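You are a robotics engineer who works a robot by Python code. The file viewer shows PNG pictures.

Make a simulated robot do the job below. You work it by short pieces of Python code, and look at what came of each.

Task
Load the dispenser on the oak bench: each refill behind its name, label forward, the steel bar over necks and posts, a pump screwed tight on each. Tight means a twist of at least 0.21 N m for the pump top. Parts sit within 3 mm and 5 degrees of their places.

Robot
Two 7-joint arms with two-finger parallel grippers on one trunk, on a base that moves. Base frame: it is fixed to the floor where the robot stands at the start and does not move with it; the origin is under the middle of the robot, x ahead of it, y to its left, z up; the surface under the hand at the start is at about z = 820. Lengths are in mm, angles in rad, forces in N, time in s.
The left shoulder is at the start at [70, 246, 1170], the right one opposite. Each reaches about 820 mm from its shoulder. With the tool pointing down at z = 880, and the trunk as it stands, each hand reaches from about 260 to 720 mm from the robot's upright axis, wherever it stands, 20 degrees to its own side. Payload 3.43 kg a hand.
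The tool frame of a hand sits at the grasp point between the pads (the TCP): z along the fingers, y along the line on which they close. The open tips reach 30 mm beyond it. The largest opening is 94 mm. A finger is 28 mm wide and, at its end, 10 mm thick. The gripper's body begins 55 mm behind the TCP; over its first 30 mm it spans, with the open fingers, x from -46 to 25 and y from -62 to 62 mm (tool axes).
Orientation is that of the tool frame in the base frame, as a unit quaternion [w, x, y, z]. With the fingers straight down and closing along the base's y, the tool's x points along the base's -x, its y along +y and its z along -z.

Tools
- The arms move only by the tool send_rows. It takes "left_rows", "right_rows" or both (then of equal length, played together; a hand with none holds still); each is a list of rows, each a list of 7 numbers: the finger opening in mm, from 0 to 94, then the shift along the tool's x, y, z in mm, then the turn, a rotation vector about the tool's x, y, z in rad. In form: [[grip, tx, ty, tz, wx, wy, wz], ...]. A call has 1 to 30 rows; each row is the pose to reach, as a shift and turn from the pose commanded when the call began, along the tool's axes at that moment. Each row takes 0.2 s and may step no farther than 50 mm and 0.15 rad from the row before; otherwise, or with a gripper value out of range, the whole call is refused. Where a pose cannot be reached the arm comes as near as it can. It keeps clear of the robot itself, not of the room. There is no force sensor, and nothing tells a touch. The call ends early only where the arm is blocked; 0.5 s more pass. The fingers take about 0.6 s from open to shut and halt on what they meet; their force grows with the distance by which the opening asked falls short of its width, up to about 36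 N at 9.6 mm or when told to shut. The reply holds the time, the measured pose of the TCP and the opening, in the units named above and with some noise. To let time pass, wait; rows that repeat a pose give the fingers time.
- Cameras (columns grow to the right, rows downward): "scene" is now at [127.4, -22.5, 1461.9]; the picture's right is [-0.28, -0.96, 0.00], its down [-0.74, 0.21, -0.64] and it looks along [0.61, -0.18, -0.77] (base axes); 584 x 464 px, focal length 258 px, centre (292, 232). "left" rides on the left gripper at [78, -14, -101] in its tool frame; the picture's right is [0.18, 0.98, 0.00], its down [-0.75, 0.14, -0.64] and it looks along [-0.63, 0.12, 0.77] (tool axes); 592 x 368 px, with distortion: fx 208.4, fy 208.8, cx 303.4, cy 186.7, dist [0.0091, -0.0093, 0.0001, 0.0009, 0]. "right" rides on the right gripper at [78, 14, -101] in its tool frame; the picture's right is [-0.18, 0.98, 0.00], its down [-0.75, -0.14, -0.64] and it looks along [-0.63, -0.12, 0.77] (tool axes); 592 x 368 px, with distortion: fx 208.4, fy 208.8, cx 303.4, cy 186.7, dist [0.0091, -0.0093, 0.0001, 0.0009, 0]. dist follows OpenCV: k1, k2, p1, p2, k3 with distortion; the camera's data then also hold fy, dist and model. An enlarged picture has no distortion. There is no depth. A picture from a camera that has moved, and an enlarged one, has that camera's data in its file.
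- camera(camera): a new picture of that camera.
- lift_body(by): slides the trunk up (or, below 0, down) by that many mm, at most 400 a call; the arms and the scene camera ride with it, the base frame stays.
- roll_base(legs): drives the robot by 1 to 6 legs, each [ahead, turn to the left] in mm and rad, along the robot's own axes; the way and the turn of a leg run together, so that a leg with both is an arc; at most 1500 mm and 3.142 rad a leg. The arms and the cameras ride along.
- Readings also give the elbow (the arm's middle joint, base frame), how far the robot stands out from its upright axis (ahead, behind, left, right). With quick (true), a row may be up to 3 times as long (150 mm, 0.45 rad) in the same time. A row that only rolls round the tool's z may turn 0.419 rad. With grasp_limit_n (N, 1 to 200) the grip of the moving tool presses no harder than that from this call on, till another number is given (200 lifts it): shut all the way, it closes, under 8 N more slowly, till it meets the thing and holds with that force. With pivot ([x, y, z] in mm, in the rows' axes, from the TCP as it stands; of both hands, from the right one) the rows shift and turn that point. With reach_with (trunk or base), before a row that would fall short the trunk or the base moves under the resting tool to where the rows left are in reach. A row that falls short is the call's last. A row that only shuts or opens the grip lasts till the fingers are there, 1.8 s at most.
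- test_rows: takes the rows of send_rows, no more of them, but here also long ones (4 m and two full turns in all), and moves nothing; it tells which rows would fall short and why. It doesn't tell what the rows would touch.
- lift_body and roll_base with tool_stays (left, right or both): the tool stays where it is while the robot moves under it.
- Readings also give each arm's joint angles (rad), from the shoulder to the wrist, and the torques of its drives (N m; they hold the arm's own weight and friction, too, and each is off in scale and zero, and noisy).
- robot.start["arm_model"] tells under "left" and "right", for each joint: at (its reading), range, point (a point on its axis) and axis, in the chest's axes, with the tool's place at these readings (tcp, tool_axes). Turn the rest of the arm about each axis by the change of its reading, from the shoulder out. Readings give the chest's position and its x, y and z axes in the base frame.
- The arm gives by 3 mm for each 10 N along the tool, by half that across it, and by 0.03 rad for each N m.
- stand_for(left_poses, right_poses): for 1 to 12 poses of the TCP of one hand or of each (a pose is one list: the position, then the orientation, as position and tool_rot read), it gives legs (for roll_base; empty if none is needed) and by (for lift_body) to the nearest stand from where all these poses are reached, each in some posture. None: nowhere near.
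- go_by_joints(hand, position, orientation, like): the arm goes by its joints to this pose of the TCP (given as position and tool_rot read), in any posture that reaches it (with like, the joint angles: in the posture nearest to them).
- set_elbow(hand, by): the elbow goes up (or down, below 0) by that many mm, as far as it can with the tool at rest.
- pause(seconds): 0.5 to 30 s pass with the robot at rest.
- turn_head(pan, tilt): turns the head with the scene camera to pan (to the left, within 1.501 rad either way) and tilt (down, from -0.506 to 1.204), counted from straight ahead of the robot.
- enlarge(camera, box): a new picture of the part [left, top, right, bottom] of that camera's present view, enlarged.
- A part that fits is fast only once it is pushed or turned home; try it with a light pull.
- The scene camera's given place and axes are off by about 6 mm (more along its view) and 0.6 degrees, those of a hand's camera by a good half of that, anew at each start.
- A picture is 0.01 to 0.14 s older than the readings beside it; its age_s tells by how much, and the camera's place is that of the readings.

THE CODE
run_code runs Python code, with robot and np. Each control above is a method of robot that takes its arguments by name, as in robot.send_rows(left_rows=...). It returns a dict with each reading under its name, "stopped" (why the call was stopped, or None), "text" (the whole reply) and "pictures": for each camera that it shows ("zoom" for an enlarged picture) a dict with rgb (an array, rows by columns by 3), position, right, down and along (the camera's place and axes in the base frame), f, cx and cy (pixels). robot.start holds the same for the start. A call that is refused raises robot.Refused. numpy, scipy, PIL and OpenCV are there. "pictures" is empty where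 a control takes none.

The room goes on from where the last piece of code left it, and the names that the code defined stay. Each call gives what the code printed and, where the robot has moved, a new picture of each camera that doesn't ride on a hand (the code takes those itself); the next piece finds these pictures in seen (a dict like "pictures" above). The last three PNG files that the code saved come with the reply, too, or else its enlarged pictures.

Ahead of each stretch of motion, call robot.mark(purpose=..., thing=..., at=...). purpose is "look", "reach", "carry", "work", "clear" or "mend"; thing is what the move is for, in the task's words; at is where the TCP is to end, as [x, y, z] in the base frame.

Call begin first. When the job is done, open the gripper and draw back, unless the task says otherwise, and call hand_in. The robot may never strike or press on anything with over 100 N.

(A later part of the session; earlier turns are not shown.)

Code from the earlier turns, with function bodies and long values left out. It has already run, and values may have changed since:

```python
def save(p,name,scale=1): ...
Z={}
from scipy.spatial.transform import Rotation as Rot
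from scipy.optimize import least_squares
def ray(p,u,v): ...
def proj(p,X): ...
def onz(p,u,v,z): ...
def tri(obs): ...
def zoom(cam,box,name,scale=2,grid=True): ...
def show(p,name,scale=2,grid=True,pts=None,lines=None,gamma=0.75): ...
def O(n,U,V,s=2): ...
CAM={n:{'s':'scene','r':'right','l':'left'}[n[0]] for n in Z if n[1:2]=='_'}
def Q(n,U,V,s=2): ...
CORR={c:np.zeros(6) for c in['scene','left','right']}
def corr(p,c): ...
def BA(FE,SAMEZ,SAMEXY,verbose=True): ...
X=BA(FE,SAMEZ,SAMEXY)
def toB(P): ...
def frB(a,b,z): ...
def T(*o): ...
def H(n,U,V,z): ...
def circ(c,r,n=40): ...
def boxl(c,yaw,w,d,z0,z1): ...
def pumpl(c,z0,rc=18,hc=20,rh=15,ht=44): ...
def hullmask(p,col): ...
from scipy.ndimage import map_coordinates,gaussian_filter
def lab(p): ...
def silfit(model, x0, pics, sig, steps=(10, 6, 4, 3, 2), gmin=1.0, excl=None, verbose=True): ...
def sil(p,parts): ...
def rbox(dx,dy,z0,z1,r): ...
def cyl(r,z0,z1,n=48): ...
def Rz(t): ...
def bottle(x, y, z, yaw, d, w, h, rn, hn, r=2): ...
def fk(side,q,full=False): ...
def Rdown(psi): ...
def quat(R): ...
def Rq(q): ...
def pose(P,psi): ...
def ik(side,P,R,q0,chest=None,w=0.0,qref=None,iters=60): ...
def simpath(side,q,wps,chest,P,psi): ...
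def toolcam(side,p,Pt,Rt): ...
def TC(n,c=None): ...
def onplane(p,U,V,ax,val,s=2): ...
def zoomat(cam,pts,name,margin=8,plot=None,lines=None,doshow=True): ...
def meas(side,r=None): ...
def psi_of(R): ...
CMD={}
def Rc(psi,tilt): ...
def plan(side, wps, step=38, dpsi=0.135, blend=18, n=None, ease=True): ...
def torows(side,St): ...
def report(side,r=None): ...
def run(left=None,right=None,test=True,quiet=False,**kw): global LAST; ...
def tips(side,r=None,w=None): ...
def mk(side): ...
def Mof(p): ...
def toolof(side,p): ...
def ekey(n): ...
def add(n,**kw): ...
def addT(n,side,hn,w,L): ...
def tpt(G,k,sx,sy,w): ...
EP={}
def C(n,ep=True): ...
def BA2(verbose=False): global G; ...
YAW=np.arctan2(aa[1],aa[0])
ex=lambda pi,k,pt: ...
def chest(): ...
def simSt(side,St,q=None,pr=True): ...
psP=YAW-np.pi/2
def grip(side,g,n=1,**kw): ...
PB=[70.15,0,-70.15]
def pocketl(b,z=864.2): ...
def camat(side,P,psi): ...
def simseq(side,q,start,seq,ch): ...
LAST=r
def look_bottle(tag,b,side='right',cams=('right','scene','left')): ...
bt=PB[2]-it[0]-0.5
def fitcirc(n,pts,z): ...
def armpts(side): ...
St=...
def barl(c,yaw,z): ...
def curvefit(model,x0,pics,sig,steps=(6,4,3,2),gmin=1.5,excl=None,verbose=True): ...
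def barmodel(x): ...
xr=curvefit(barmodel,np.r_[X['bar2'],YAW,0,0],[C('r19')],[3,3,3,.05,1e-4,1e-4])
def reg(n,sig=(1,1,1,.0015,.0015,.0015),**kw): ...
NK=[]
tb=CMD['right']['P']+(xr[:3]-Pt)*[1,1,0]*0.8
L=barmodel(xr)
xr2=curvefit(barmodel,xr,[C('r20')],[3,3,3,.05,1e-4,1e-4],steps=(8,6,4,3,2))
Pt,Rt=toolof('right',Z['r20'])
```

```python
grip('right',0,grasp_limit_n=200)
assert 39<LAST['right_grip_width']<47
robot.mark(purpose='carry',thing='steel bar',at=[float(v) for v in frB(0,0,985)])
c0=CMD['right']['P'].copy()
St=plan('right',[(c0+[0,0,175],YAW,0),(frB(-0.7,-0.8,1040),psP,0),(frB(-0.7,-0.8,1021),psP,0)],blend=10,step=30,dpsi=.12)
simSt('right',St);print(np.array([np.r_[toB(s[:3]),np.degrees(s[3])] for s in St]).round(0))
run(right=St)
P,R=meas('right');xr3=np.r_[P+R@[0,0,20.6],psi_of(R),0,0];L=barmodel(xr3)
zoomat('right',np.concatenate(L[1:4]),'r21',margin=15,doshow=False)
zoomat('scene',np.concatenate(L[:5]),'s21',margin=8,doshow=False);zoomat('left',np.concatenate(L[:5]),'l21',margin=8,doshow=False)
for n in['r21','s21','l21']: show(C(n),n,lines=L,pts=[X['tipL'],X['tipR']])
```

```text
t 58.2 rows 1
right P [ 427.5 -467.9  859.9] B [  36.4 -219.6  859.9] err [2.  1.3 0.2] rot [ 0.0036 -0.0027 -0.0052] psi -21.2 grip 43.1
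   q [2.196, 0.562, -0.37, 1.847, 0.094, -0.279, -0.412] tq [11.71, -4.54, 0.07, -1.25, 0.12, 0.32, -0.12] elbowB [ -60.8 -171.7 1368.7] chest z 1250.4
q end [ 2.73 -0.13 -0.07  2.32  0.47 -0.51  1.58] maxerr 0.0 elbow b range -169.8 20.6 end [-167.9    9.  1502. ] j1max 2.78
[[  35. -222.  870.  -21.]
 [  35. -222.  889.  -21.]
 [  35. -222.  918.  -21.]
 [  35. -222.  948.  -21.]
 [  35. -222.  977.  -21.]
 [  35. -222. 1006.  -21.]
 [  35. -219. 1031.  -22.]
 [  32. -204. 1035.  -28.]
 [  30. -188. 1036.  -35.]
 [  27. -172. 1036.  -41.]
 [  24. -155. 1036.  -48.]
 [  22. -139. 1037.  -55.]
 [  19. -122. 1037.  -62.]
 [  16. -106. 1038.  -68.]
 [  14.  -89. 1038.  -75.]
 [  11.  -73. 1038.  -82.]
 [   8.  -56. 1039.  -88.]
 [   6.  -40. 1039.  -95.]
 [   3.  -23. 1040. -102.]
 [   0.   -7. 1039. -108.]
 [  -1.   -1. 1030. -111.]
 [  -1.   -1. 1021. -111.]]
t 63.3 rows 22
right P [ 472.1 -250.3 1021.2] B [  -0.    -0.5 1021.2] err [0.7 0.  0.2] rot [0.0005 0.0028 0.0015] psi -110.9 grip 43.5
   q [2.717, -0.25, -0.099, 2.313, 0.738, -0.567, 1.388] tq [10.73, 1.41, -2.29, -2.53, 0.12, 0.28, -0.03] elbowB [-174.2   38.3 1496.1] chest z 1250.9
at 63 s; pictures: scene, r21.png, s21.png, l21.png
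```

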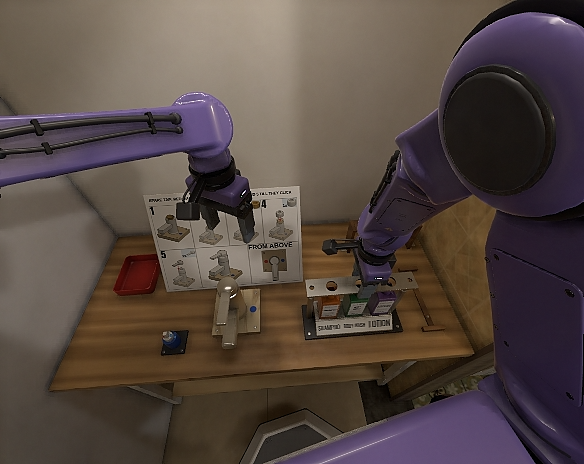

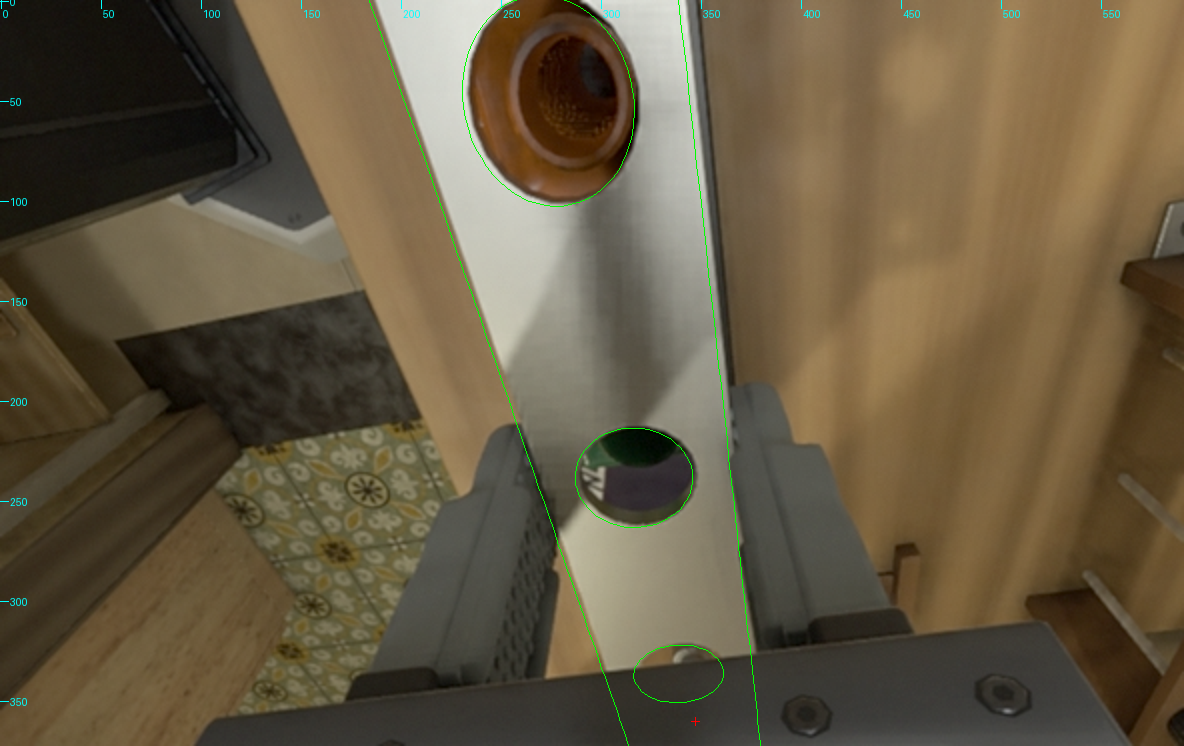

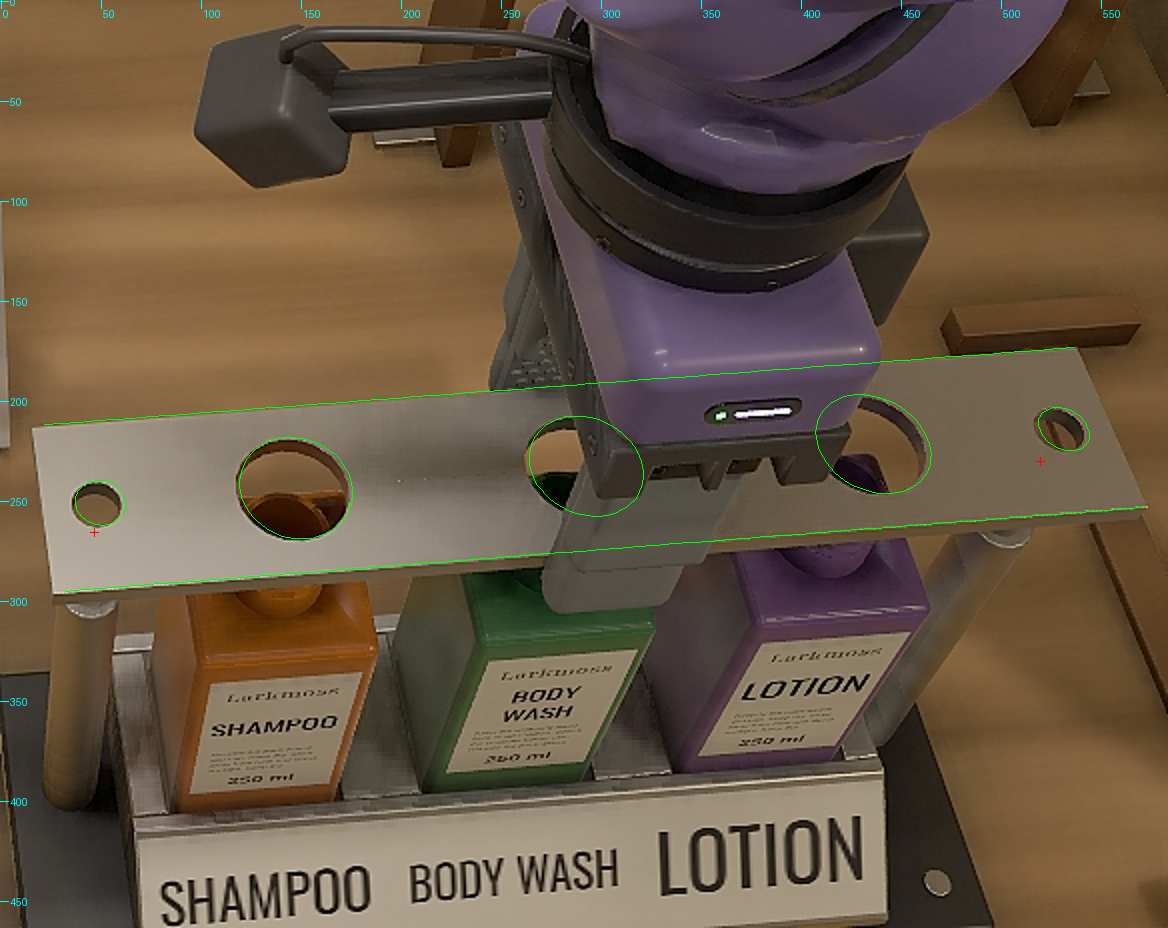

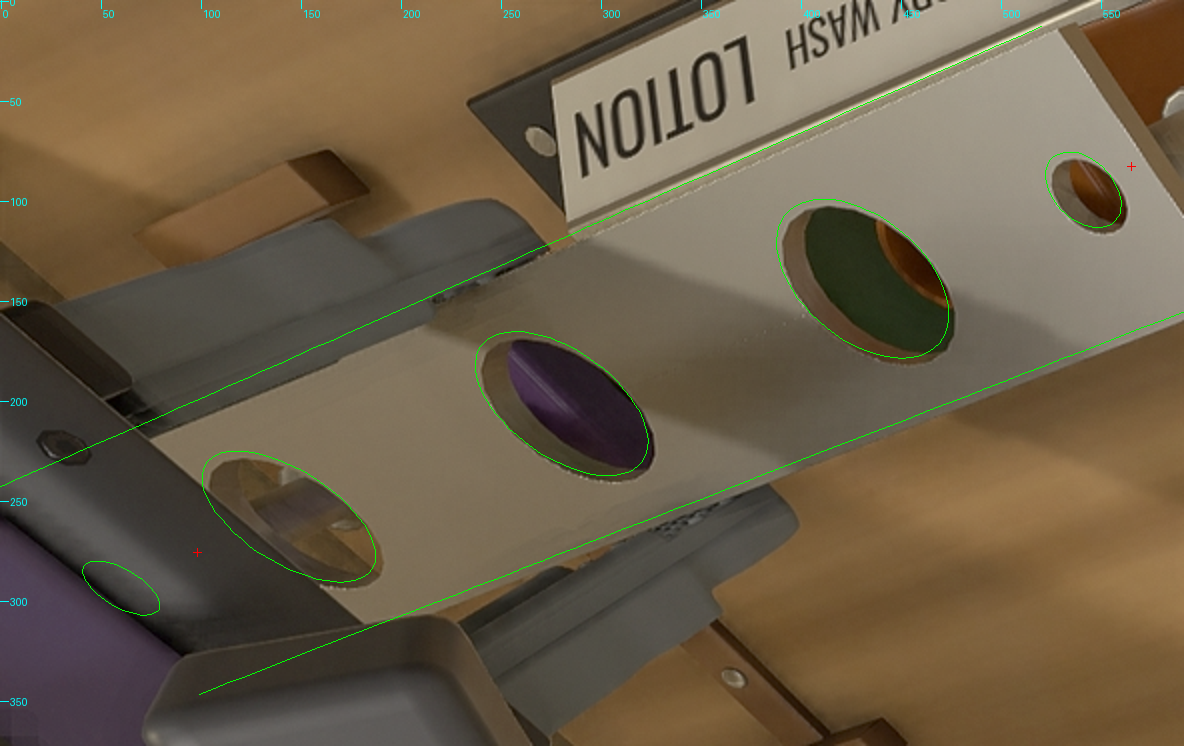

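```python
FIX={'left':C('l19'),'scene':C('s19')}
def CF(n):
    q=dict(Z[n]);q.update({k:FIX[CAM[n]][k] for k in('position','right','down','along')});return q
print((proj(CF('l21'),X['screwR'])+.5)*2,(proj(CF('s21'),X['screwR'])+.5)*2,(proj(CF('l21'),X['rackscrew'])+.5)*2)
def exb(pi,k,q):
    U,V=q[:,0]*2,q[:,1]*2
    if pi==0: return (U>480)&(U<890)&(V<620)&~((U>860)&(V>380))
    return ((U<200)|((V<440)&(U<560)&(k>4))|((k>4)&(V>470)))
xr4=curvefit(barmodel,xr3,[CF('s21'),CF('l21')],[3,3,3,.05,.03,.03],steps=(5,4,3,2),excl=exb)
print(toB(xr4[:3]),'yaw err deg',np.degrees(xr4[3]-psP),'pitch,roll',np.degrees(xr4[4:]))
L=barmodel(xr4);print([toB(L[i][:-1].mean(0)) for i in range(5)])
for n in['s21','l21']: show(CF(n),n,lines=L,pts=[X['tipL'],X['tipR']])
xh=curvefit(barmodel,xr3,[C('r21')],[3,3,3,.05,.03,.03],steps=(6,4,3,2));Pt,Rt=toolof('right',Z['r21']);print('in tool',Rt.T@(xh[:3]-Pt),np.degrees(xh[3]-psi_of(Rt)),np.degrees(xh[4:]))
nk=curvefit(lambda x:[circ([x[0],x[1],977.6],9.35,60)],NK[0][:2],[C('r21')],[3,3]);print('neck1 by hand cam',toB(np.r_[nk,0]),'hole',toB(barmodel(xh)[1][:-1].mean(0)))
```

```text
[[542.4865405  142.16865626]] [[937.32007866 881.72279587]] [[1465.07819767  849.13926611]]
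n 572 med 0.27
[  0.3   0.3 999.7] yaw err deg 0.14660770195785477 pitch,roll [-0.01600949 -0.11650628]
[array([  0. , 117.3, 999.7]), array([  0.2,  70.4, 999.7]), array([  0.3,   0.3, 999.7]), array([  0.5, -69.8, 999.7]), array([   0.6, -116.8,  999.7])]
n 210 med 0.25
in tool [-0.02295106 -0.1046359  20.78772245] -0.04945271069657761 [ 0.0333132  -0.29443119]
n 61 med 0.25
neck1 by hand cam [ 0.6 69.2  0. ] hole [   0.8   69.8 1000.5]
at 63 s; pictures: s21.png, l21.png
```

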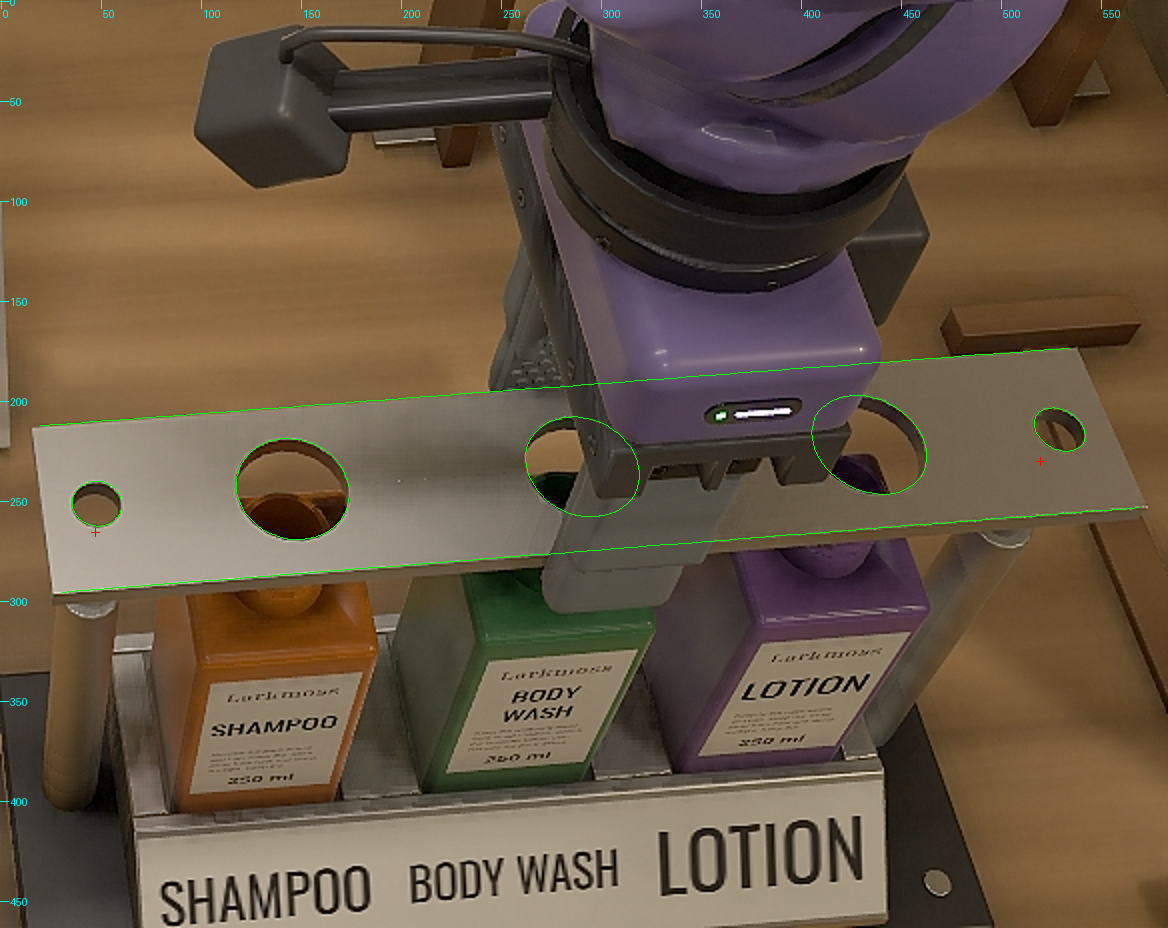

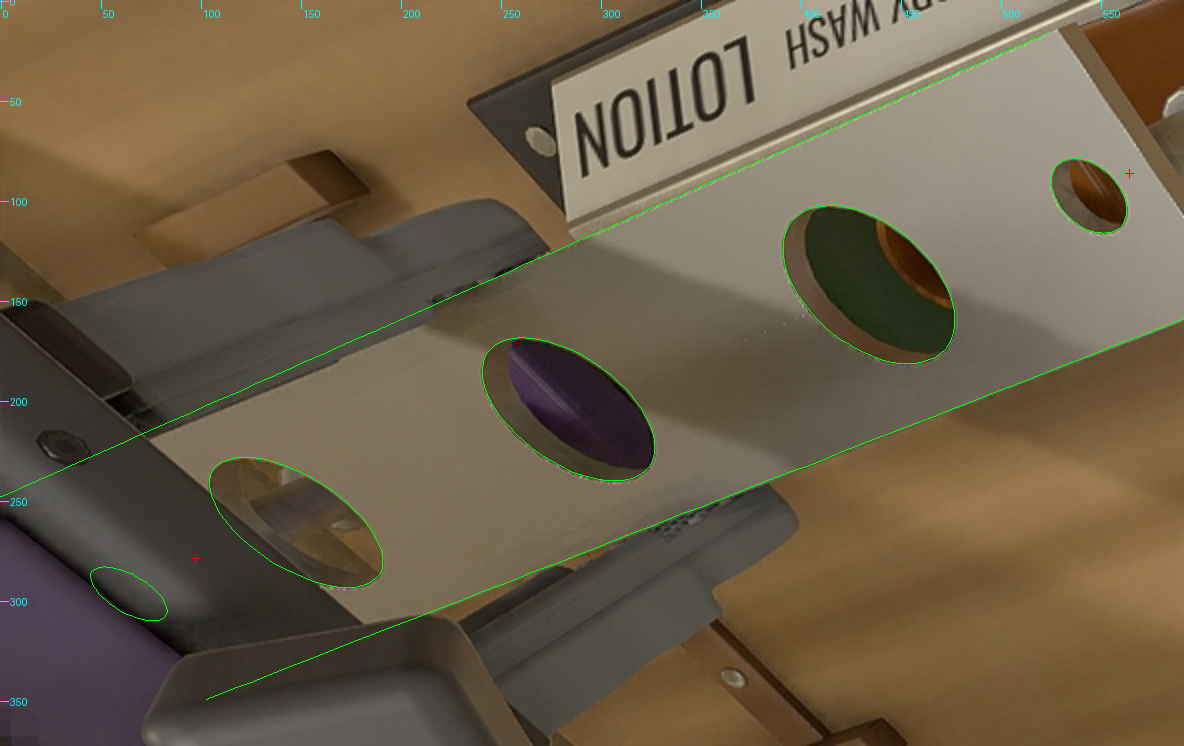

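```python
run(right=plan('right',[(frB(-1.0,-1.0,997),psP-.002,0)],step=7))
xr5=xr4.copy();xr5[2]-=24;L=barmodel(xr5)
zoomat('scene',np.concatenate(L[:5]),'s22',margin=8,doshow=False);zoomat('left',np.concatenate(L[:5]),'l22',margin=8,doshow=False)
for n in['s22','l22']: show(CF(n),n,lines=L)
```

```text
t 64.8 rows 6
right P [ 474.  -248.4  996. ] B [  1.1   1.9 996. ] err [ 3.  2. -1.] rot [-0.0011  0.0016 -0.0009] psi -111.2 grip 43.5
   q [2.635, -0.204, -0.087, 2.299, 0.698, -0.471, 1.377] tq [10.83, 1.17, -2.06, -2.48, 0.13, 0.29, -0.09] elbowB [-149.9   36.2 1481.4] chest z 1250.4
at 65 s; pictures: scene, s22.png, l22.png
```

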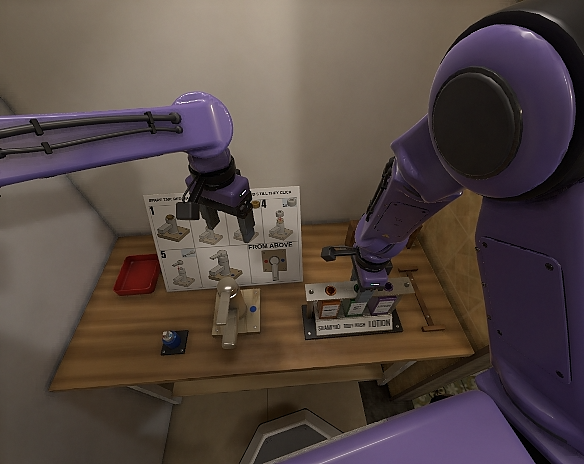

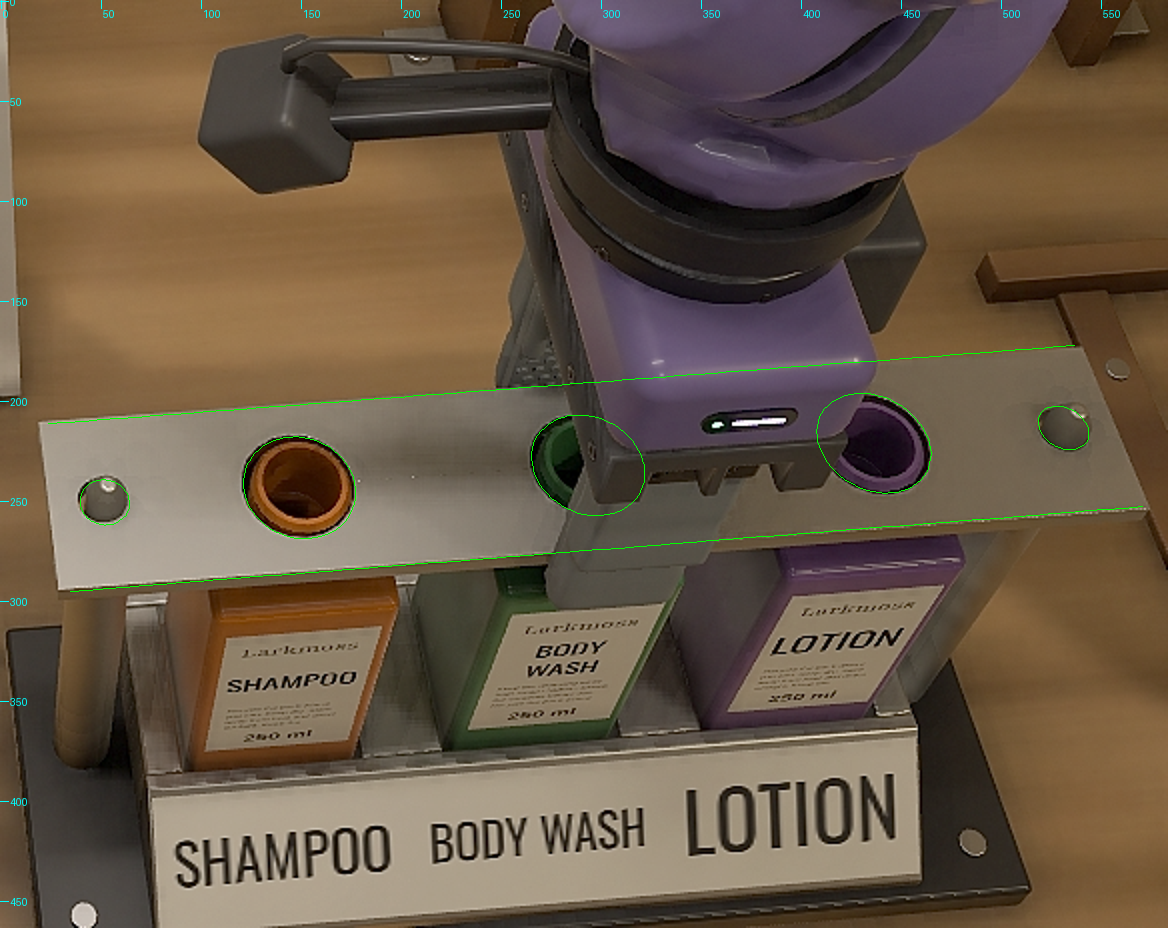

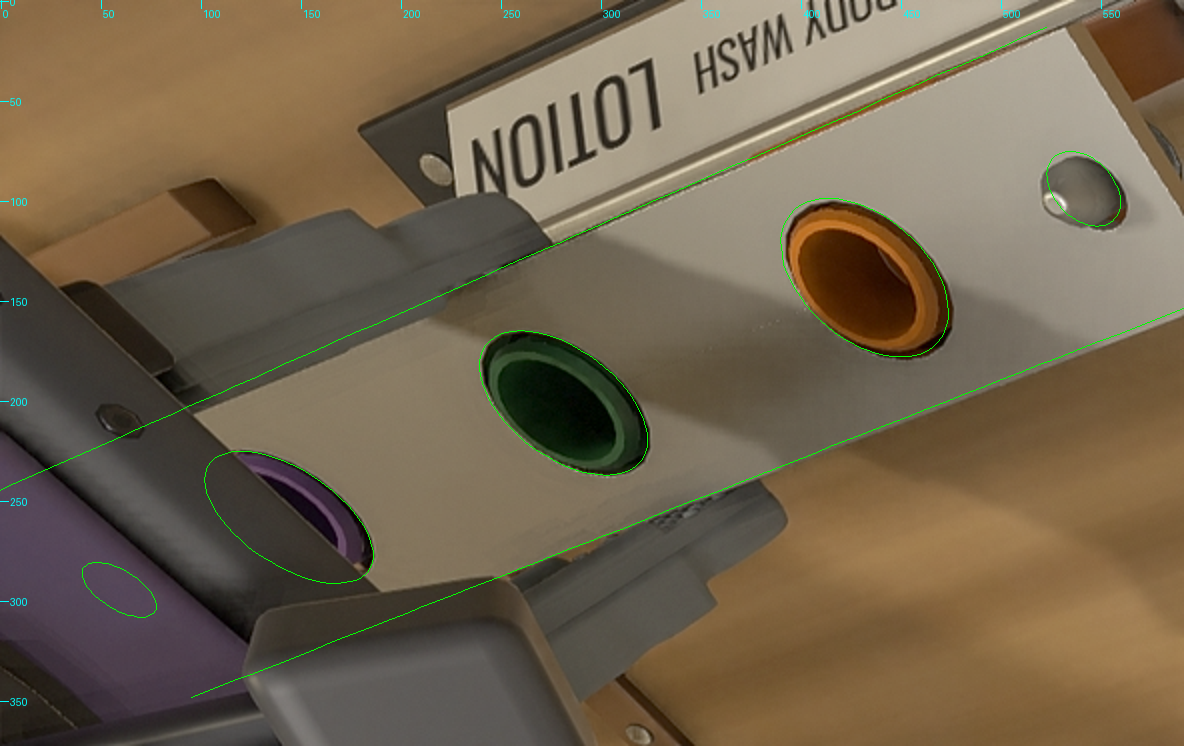

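```python
run(right=plan('right',[(frB(-1.2,-1.2,984.5),psP-.002,0)],step=6))
robot.mark(purpose='clear',thing='steel bar',at=[float(v) for v in frB(0,0,1035)])
grip('right',56)
xr6=np.r_[frB(0,0,961.1),psP,0,0];L=barmodel(xr6)
zoomat('scene',np.concatenate(L[:5]),'s23',margin=8,doshow=False);zoomat('left',np.concatenate(L[:5]),'l23',margin=8,doshow=False)
for n in['s23','l23']: show(CF(n),n,lines=L)
```

```text
t 66.1 rows 5
right P [ 471.3 -250.4  986.9] B [ -0.7  -0.9 986.9] err [0.5 0.1 2.4] rot [-0.0033 -0.0023 -0.0009] psi -111.2 grip 43.5
   q [2.602, -0.185, -0.084, 2.297, 0.695, -0.422, 1.349] tq [9.23, 1.08, -1.58, -1.53, 0.21, 0.16, 0.0] elbowB [-139.9   33.  1482.3] chest z 1250.6
t 67.0 rows 1
right P [ 473.4 -249.5  984. ] B [  0.9   0.7 984. ] err [ 2.6  1.  -0.5] rot [-0.0011  0.0016 -0.0009] psi -111.2 grip 55.8
   q [2.594, -0.183, -0.086, 2.292, 0.695, -0.424, 1.347] tq [10.66, 1.02, -1.42, -1.66, 0.15, 0.26, -0.1] elbowB [-139.2   32.4 1478. ] chest z 1250.4
at 67 s; pictures: scene, s23.png, l23.png
```

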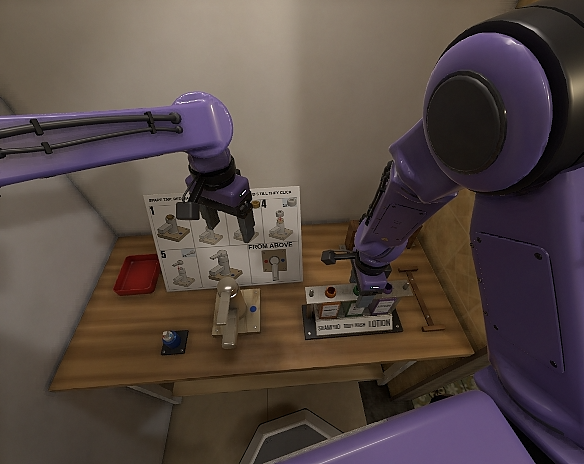

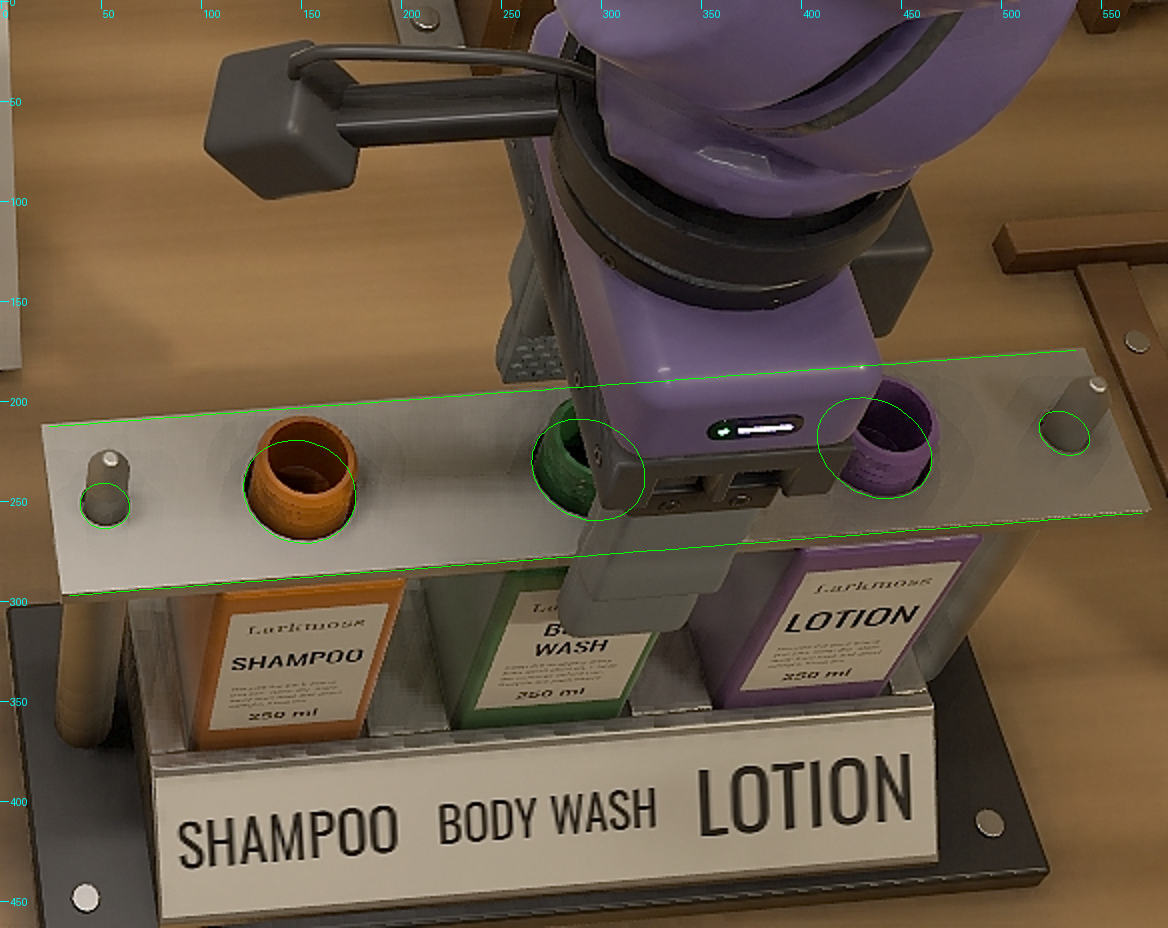

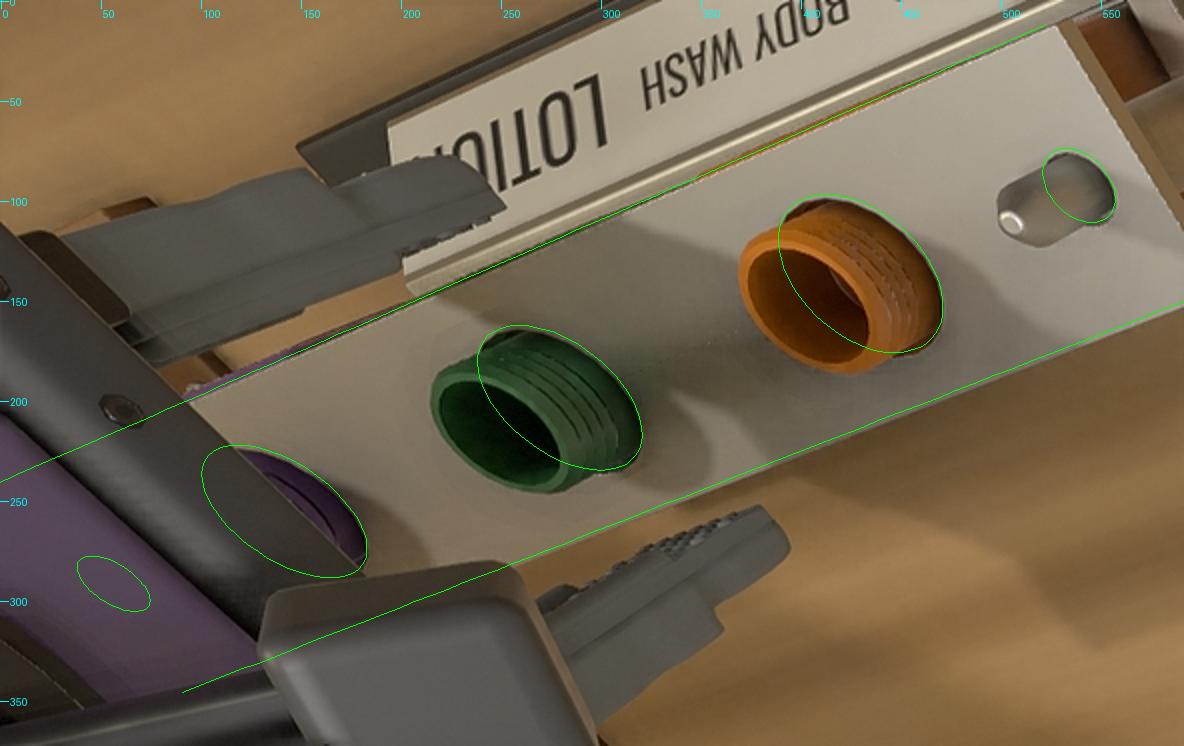

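```python
RK=[X[k]*[1,1,0] for k in('tube1','tube2','tube3')];print([toB(v) for v in RK]);ZR=938.3
c0=CMD['right']['P'].copy()
St=plan('right',[(c0+[0,0,52],psP,56),(RK[0]+[0,0,1045],YAW,52),(RK[0]+[0,0,1018],YAW,52)],blend=12,dpsi=.14,step=36)
simSt('right',St);print(np.array([np.r_[toB(s[:3]),np.degrees(s[3])] for s in St]).round(0))
robot.mark(purpose='reach',thing='pump for the shampoo',at=[float(RK[0][0]),float(RK[0][1]),972])
run(right=St)
def pump(x,y,z,R=np.eye(3),rc=16.2,hc=19,rh=13.2,ht=39.5):
    return [P@R.T+[x,y,z] for P in(cyl(rc,0,hc),np.r_[cyl(rh,hc-1,ht-2),cyl(rh-2.5,ht-1,ht)],cyl(2.0,-103,0,16))]
PPp=np.concatenate(pump(*RK[0][:2],ZR))
zoomat('right',PPp,'r24',margin=25,doshow=False);p=C('r24');show(p,'r24',lines=sil(p,pump(*RK[0][:2],ZR)),gamma=.6)
zoomat('scene',np.concatenate(barmodel(xr6)[:5]),'s24',margin=12,doshow=False);show(CF('s24'),'s24',lines=barmodel(xr6))
```

```text
[array([235.1, -80.2,   0. ]), array([ 235.4, -149.8,    0. ]), array([ 235.2, -220.4,    0. ])]
q end [ 2.2   0.37  0.06  1.27 -0.04 -1.09  0.42] maxerr 0.0 elbow b range -108.2 23.3 end [ -48.7 -107.7 1385.4] j1max 2.76
[[  -1.   -1.  996. -111.]
 [  -1.   -1. 1019. -111.]
 [   9.   -5. 1036. -107.]
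 [  29.  -11. 1038. -100.]
 [  49.  -18. 1038.  -92.]
 [  69.  -25. 1039.  -84.]
 [  90.  -32. 1040.  -76.]
 [ 110.  -38. 1040.  -69.]
 [ 130.  -45. 1041.  -61.]
 [ 150.  -52. 1042.  -53.]
 [ 170.  -58. 1043.  -46.]
 [ 190.  -65. 1043.  -38.]
 [ 210.  -72. 1044.  -30.]
 [ 230.  -78. 1043.  -23.]
 [ 235.  -80. 1029.  -21.]
 [ 235.  -80. 1018.  -21.]]
t 70.6 rows 16
right P [ 665.4 -409.3 1019.5] B [ 237.5  -79.6 1019.5] err [ 2.4 -0.3  1.5] rot [ 0.0039 -0.0007 -0.0071] psi -21.4 grip 52.5
   q [2.201, 0.274, -0.065, 1.267, 0.157, -1.07, 0.312] tq [16.55, -2.8, 1.1, -4.66, 0.12, 0.23, -0.09] elbowB [ -45.4  -83.5 1391.4] chest z 1250.4
at 71 s; pictures: scene, r24.png, s24.png
```

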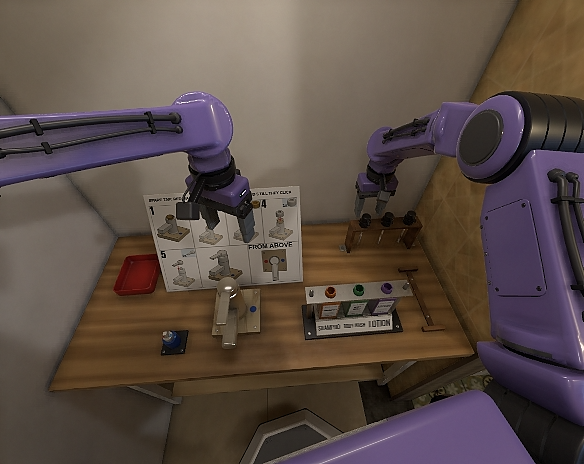

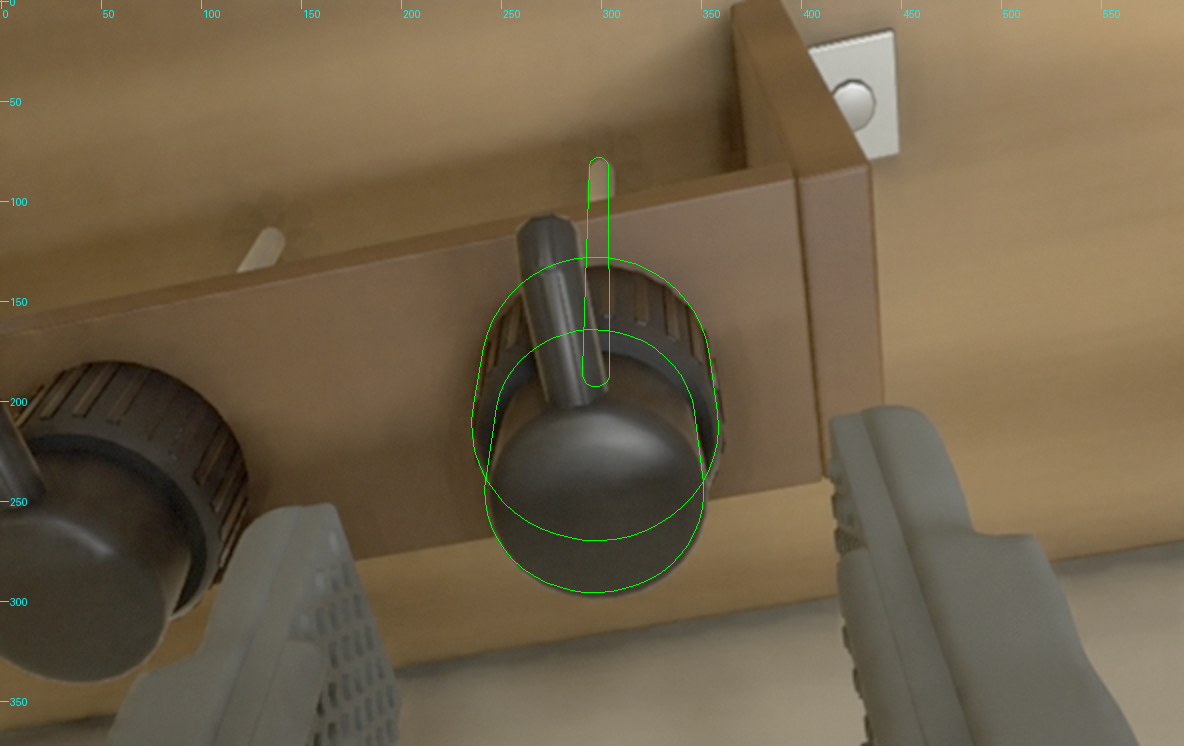

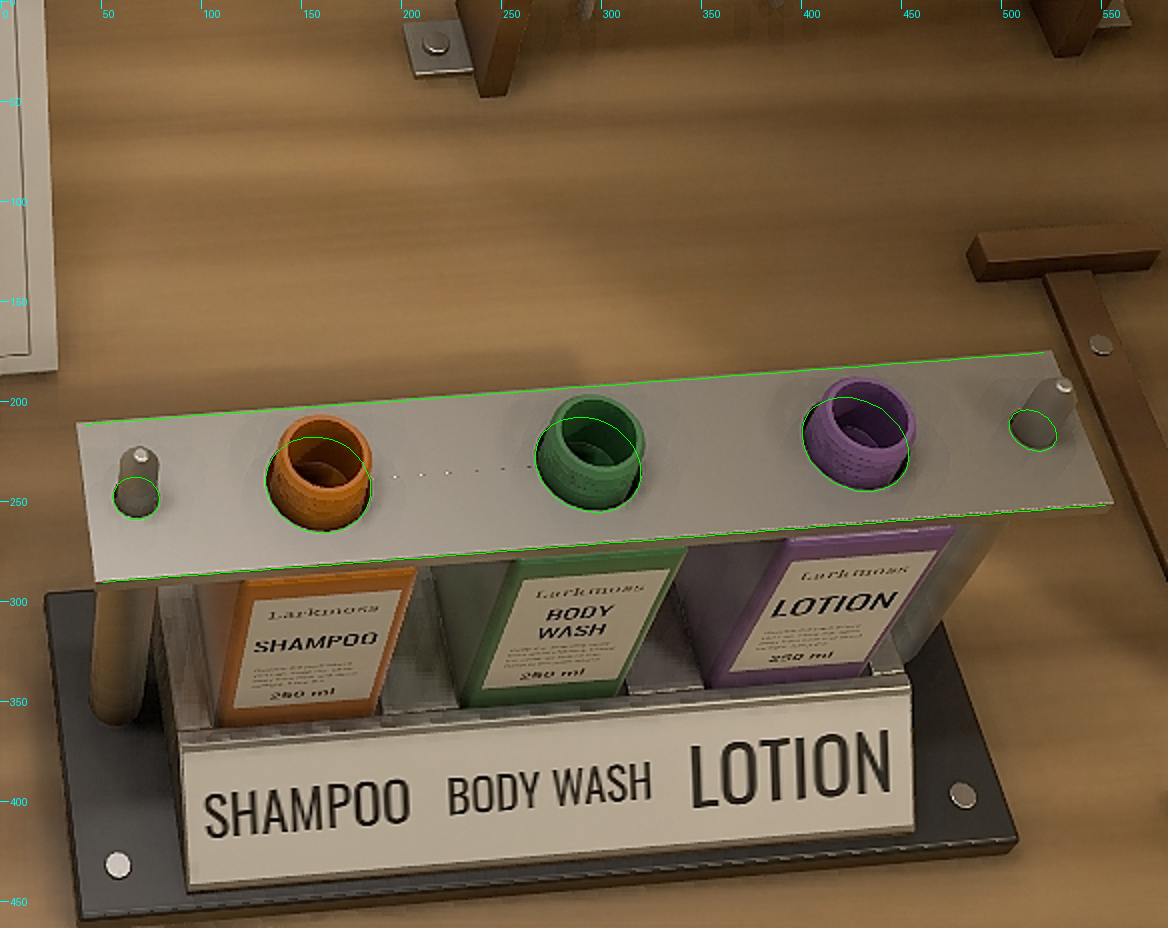

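```python
zoomat('left',np.concatenate(barmodel(xr6)[:5]),'l24',margin=8,doshow=False)
NK2=[]
for c in NK:
    x=curvefit(lambda x:[circ(x[:3],9.35,60)],c,[CF('s24'),CF('l24')],[2,2,2],steps=(4,3,2),verbose=False);NK2.append(x);print(toB(x))
def pm2(x): return pump(*x[:3],rc=x[3],rh=x[4],ht=x[5])[:2]
xq=silfit(pm2,np.r_[RK[0][:2],ZR,16.2,13.2,39.5],[C('r24')],[3,3,.7,.5,.5,1],steps=(6,4,3,2));Pt,Rt=toolof('right',Z['r24'])
print(xq,toB(xq[:3]),'in tool',Rt.T@(xq[:3]-Pt),'tool',toB(Pt))
p=C('r24');show(p,'r24',lines=sil(p,pm2(xq)),gamma=.6)
tp=CMD['right']['P']+(xq[:3]-Pt)+[0,0,34.0];print(toB(tp))
run(right=plan('right',[(tp,YAW,48)],step=16))
zoomat('right',np.concatenate(pm2(xq)),'r25',margin=25,doshow=False)
xq2=silfit(pm2,xq,[C('r25')],[3,3,1.5,.01,.01,.01],steps=(10,6,4,3,2),excl=lambda pi,k,pt:np.zeros(len(pt),bool));Pt,Rt=toolof('right',Z['r25']);print('in tool',Rt.T@(xq2[:3]-Pt))
p=C('r25');show(p,'r25',lines=sil(p,pm2(xq2)),gamma=.6)
```

```text
[  0.3  69.9 977.7]
[  0.2   0.3 977.8]
[ -0.4 -69.4 977.7]
n 113 med 0.24
[ 663.94528702 -409.05072309  938.18339743   16.03379964   12.97837278   39.83245479] [236.  -79.9 938.2] in tool [ 1.07942984  0.00961623 81.28697243] tool [ 237.1  -80.2 1019.5]
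[234.  -79.9 970.7]
t 72.3 rows 5
right P [ 664.5 -409.3  970.5] B [236.6 -79.9 970.5] err [ 2.4 -1.  -0.2] rot [ 0.0039 -0.0007 -0.0071] psi -21.4 grip 49.0
   q [2.091, 0.279, -0.052, 1.234, 0.141, -0.981, 0.278] tq [17.06, -1.98, 1.13, -4.54, 0.17, 0.25, -0.06] elbowB [ -32.1  -81.  1360.9] chest z 1250.4
n 144 med 0.28
in tool [-0.17941201  0.23503632 32.17622339]
at 72 s; pictures: scene, r24.png, r25.png
```

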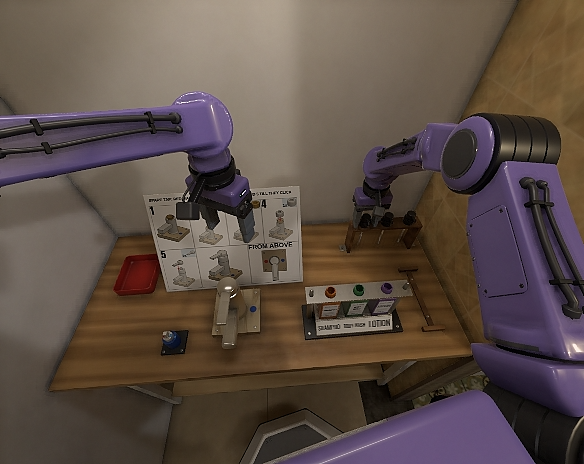

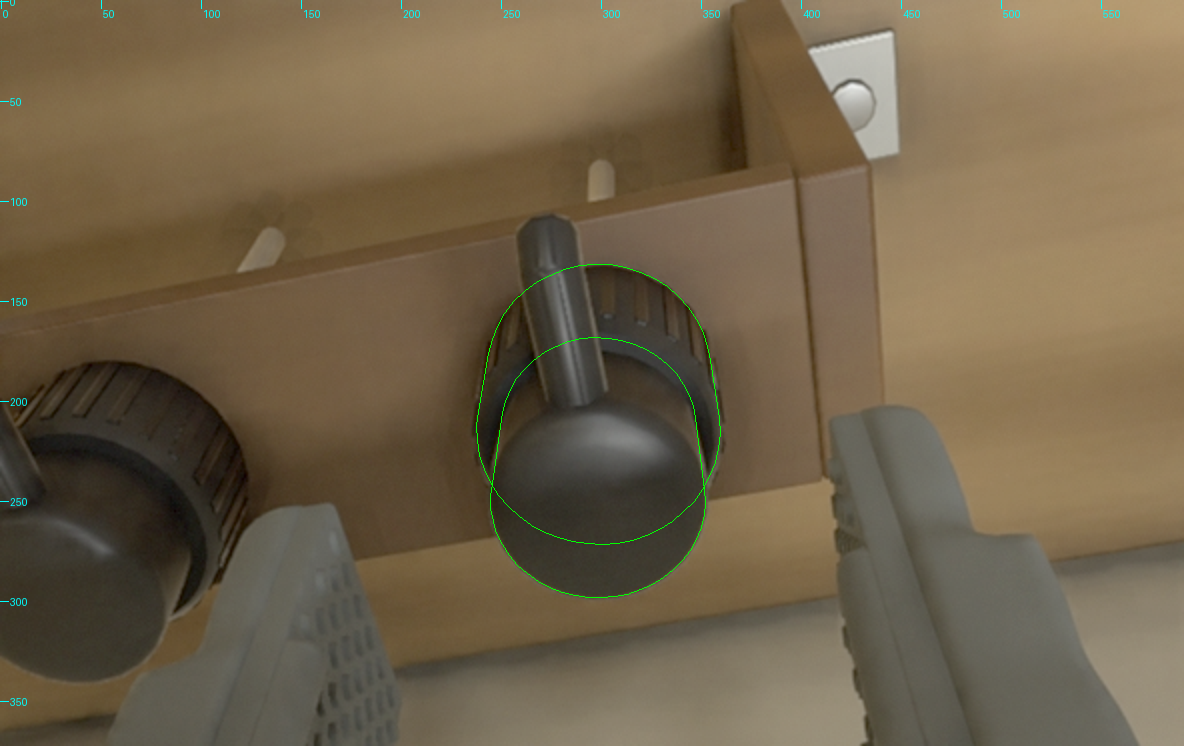

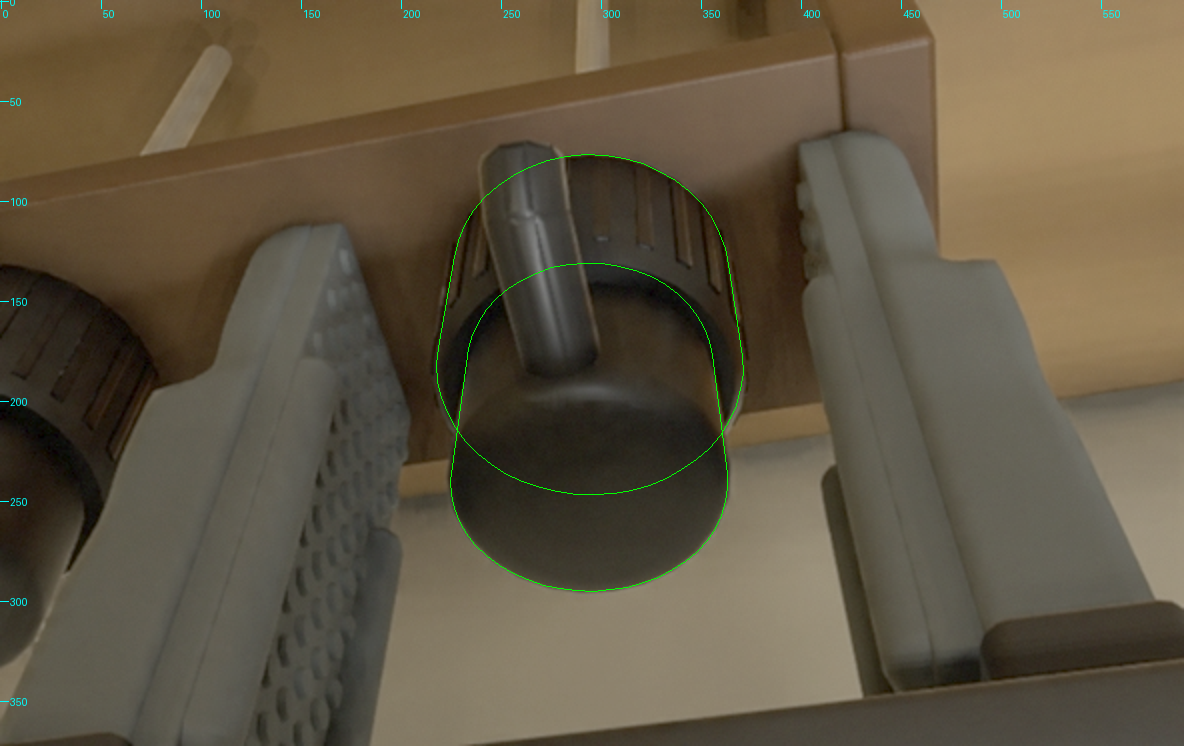

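```python
c=CMD['right'];s0=np.r_[c['P']+[0,0,1.5],c['psi'],42,0,0];s1=s0.copy();s1[4]=0
run(right=np.array([s0,s1]),test=False,grasp_limit_n=26)
zoomat('right',np.concatenate(pm2(xq)),'r26',margin=25,doshow=False)
PD=xq[3:].copy()
xq3=silfit(pm2,xq2,[C('r26')],[3,3,1.5,.01,.01,.01],steps=(10,6,4,3,2));Pt,Rt=toolof('right',Z['r26']);INH=Rt.T@(xq3[:3]-Pt);print('in tool',INH)
p=C('r26');show(p,'r26',lines=sil(p,pm2(xq3)),gamma=.6)
ch=chest();q0=np.array(LAST['right_joint angles']);c0=CMD['right']['P'].copy()
for up,dn in[(3.0,4.4),(4.4,4.4)]:
    simseq('right',q0,(c0,YAW),[('up',c0+[0,0,115],YAW),('over',frB(0,70,1132),YAW+up),('in',frB(0,70,1015),YAW+dn),('on',frB(0,70,998),YAW+dn),('half',frB(0,70,996),YAW+1),('screw',frB(0,70,995),YAW-2.2)],ch)
```

```text
t 73.2 rows 2
right P [ 663.8 -409.8  972.1] B [236.1 -80.6 972.1] err [ 1.7 -1.5 -0.1] rot [ 0.0039 -0.0007 -0.0071] psi -21.4 grip 32.5
   q [2.093, 0.279, -0.052, 1.234, 0.143, -0.984, 0.279] tq [16.92, -1.93, 1.11, -4.85, 0.17, 0.16, -0.02] elbowB [ -34.3  -79.9 1363.7] chest z 1250.4
n 126 med 0.28
in tool [-0.01105787  0.07136714 33.50740105]
up        [ 2.34  0.26 -0.08  1.29  0.19 -1.21  0.36] err 0 elbow [ -68.  -84. 1423.] min b -84.5
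over      [ 2.59  0.82  0.72  2.22 -0.62 -1.46 -1.36] err 0 elbow [-134. -222. 1420.] min b -221.9
in        [ 2.1   0.92  0.87  2.24 -1.08 -1.39 -2.61] err 0 elbow [ -84. -229. 1332.] min b -230.1
on        [ 2.06  0.91  0.86  2.23 -1.14 -1.35 -2.61] err 0 elbow [ -79. -226. 1325.] min b -227.8
half      [ 2.44  0.51  0.43  2.23 -0.95 -0.84  0.51] err 0 elbow [ -90. -143. 1430.] min b -224.8
screw     [ 2.62 -0.11  0.16  2.23  0.15 -0.44  2.67] err 0 elbow [-142.   16. 1484.] min b -135.8
up        [ 2.34  0.26 -0.08  1.29  0.19 -1.21  0.36] err 0 elbow [ -68.  -84. 1423.] min b -84.5
over      [ 2.47  0.9   0.86  2.22 -0.66 -1.57 -2.67] err 0 elbow [-123. -234. 1393.] min b -234.3
in        [ 2.19  0.87  0.78  2.24 -1.07 -1.31 -2.65] err 0 elbow [ -84. -221. 1350.] min b -233.1
on        [ 2.14  0.85  0.77  2.23 -1.12 -1.27 -2.64] err 0 elbow [ -79. -217. 1344.] min b -218.9
half      [ 2.51  0.33  0.33  2.23 -0.77 -0.66  0.32] err 0 elbow [-102.  -99. 1458.] min b -215.0
screw     [ 2.62 -0.13  0.15  2.23  0.22 -0.44  2.61] err 0 elbow [-145.   23. 1484.] min b -90.9
at 73 s; pictures: scene, r26.png
```

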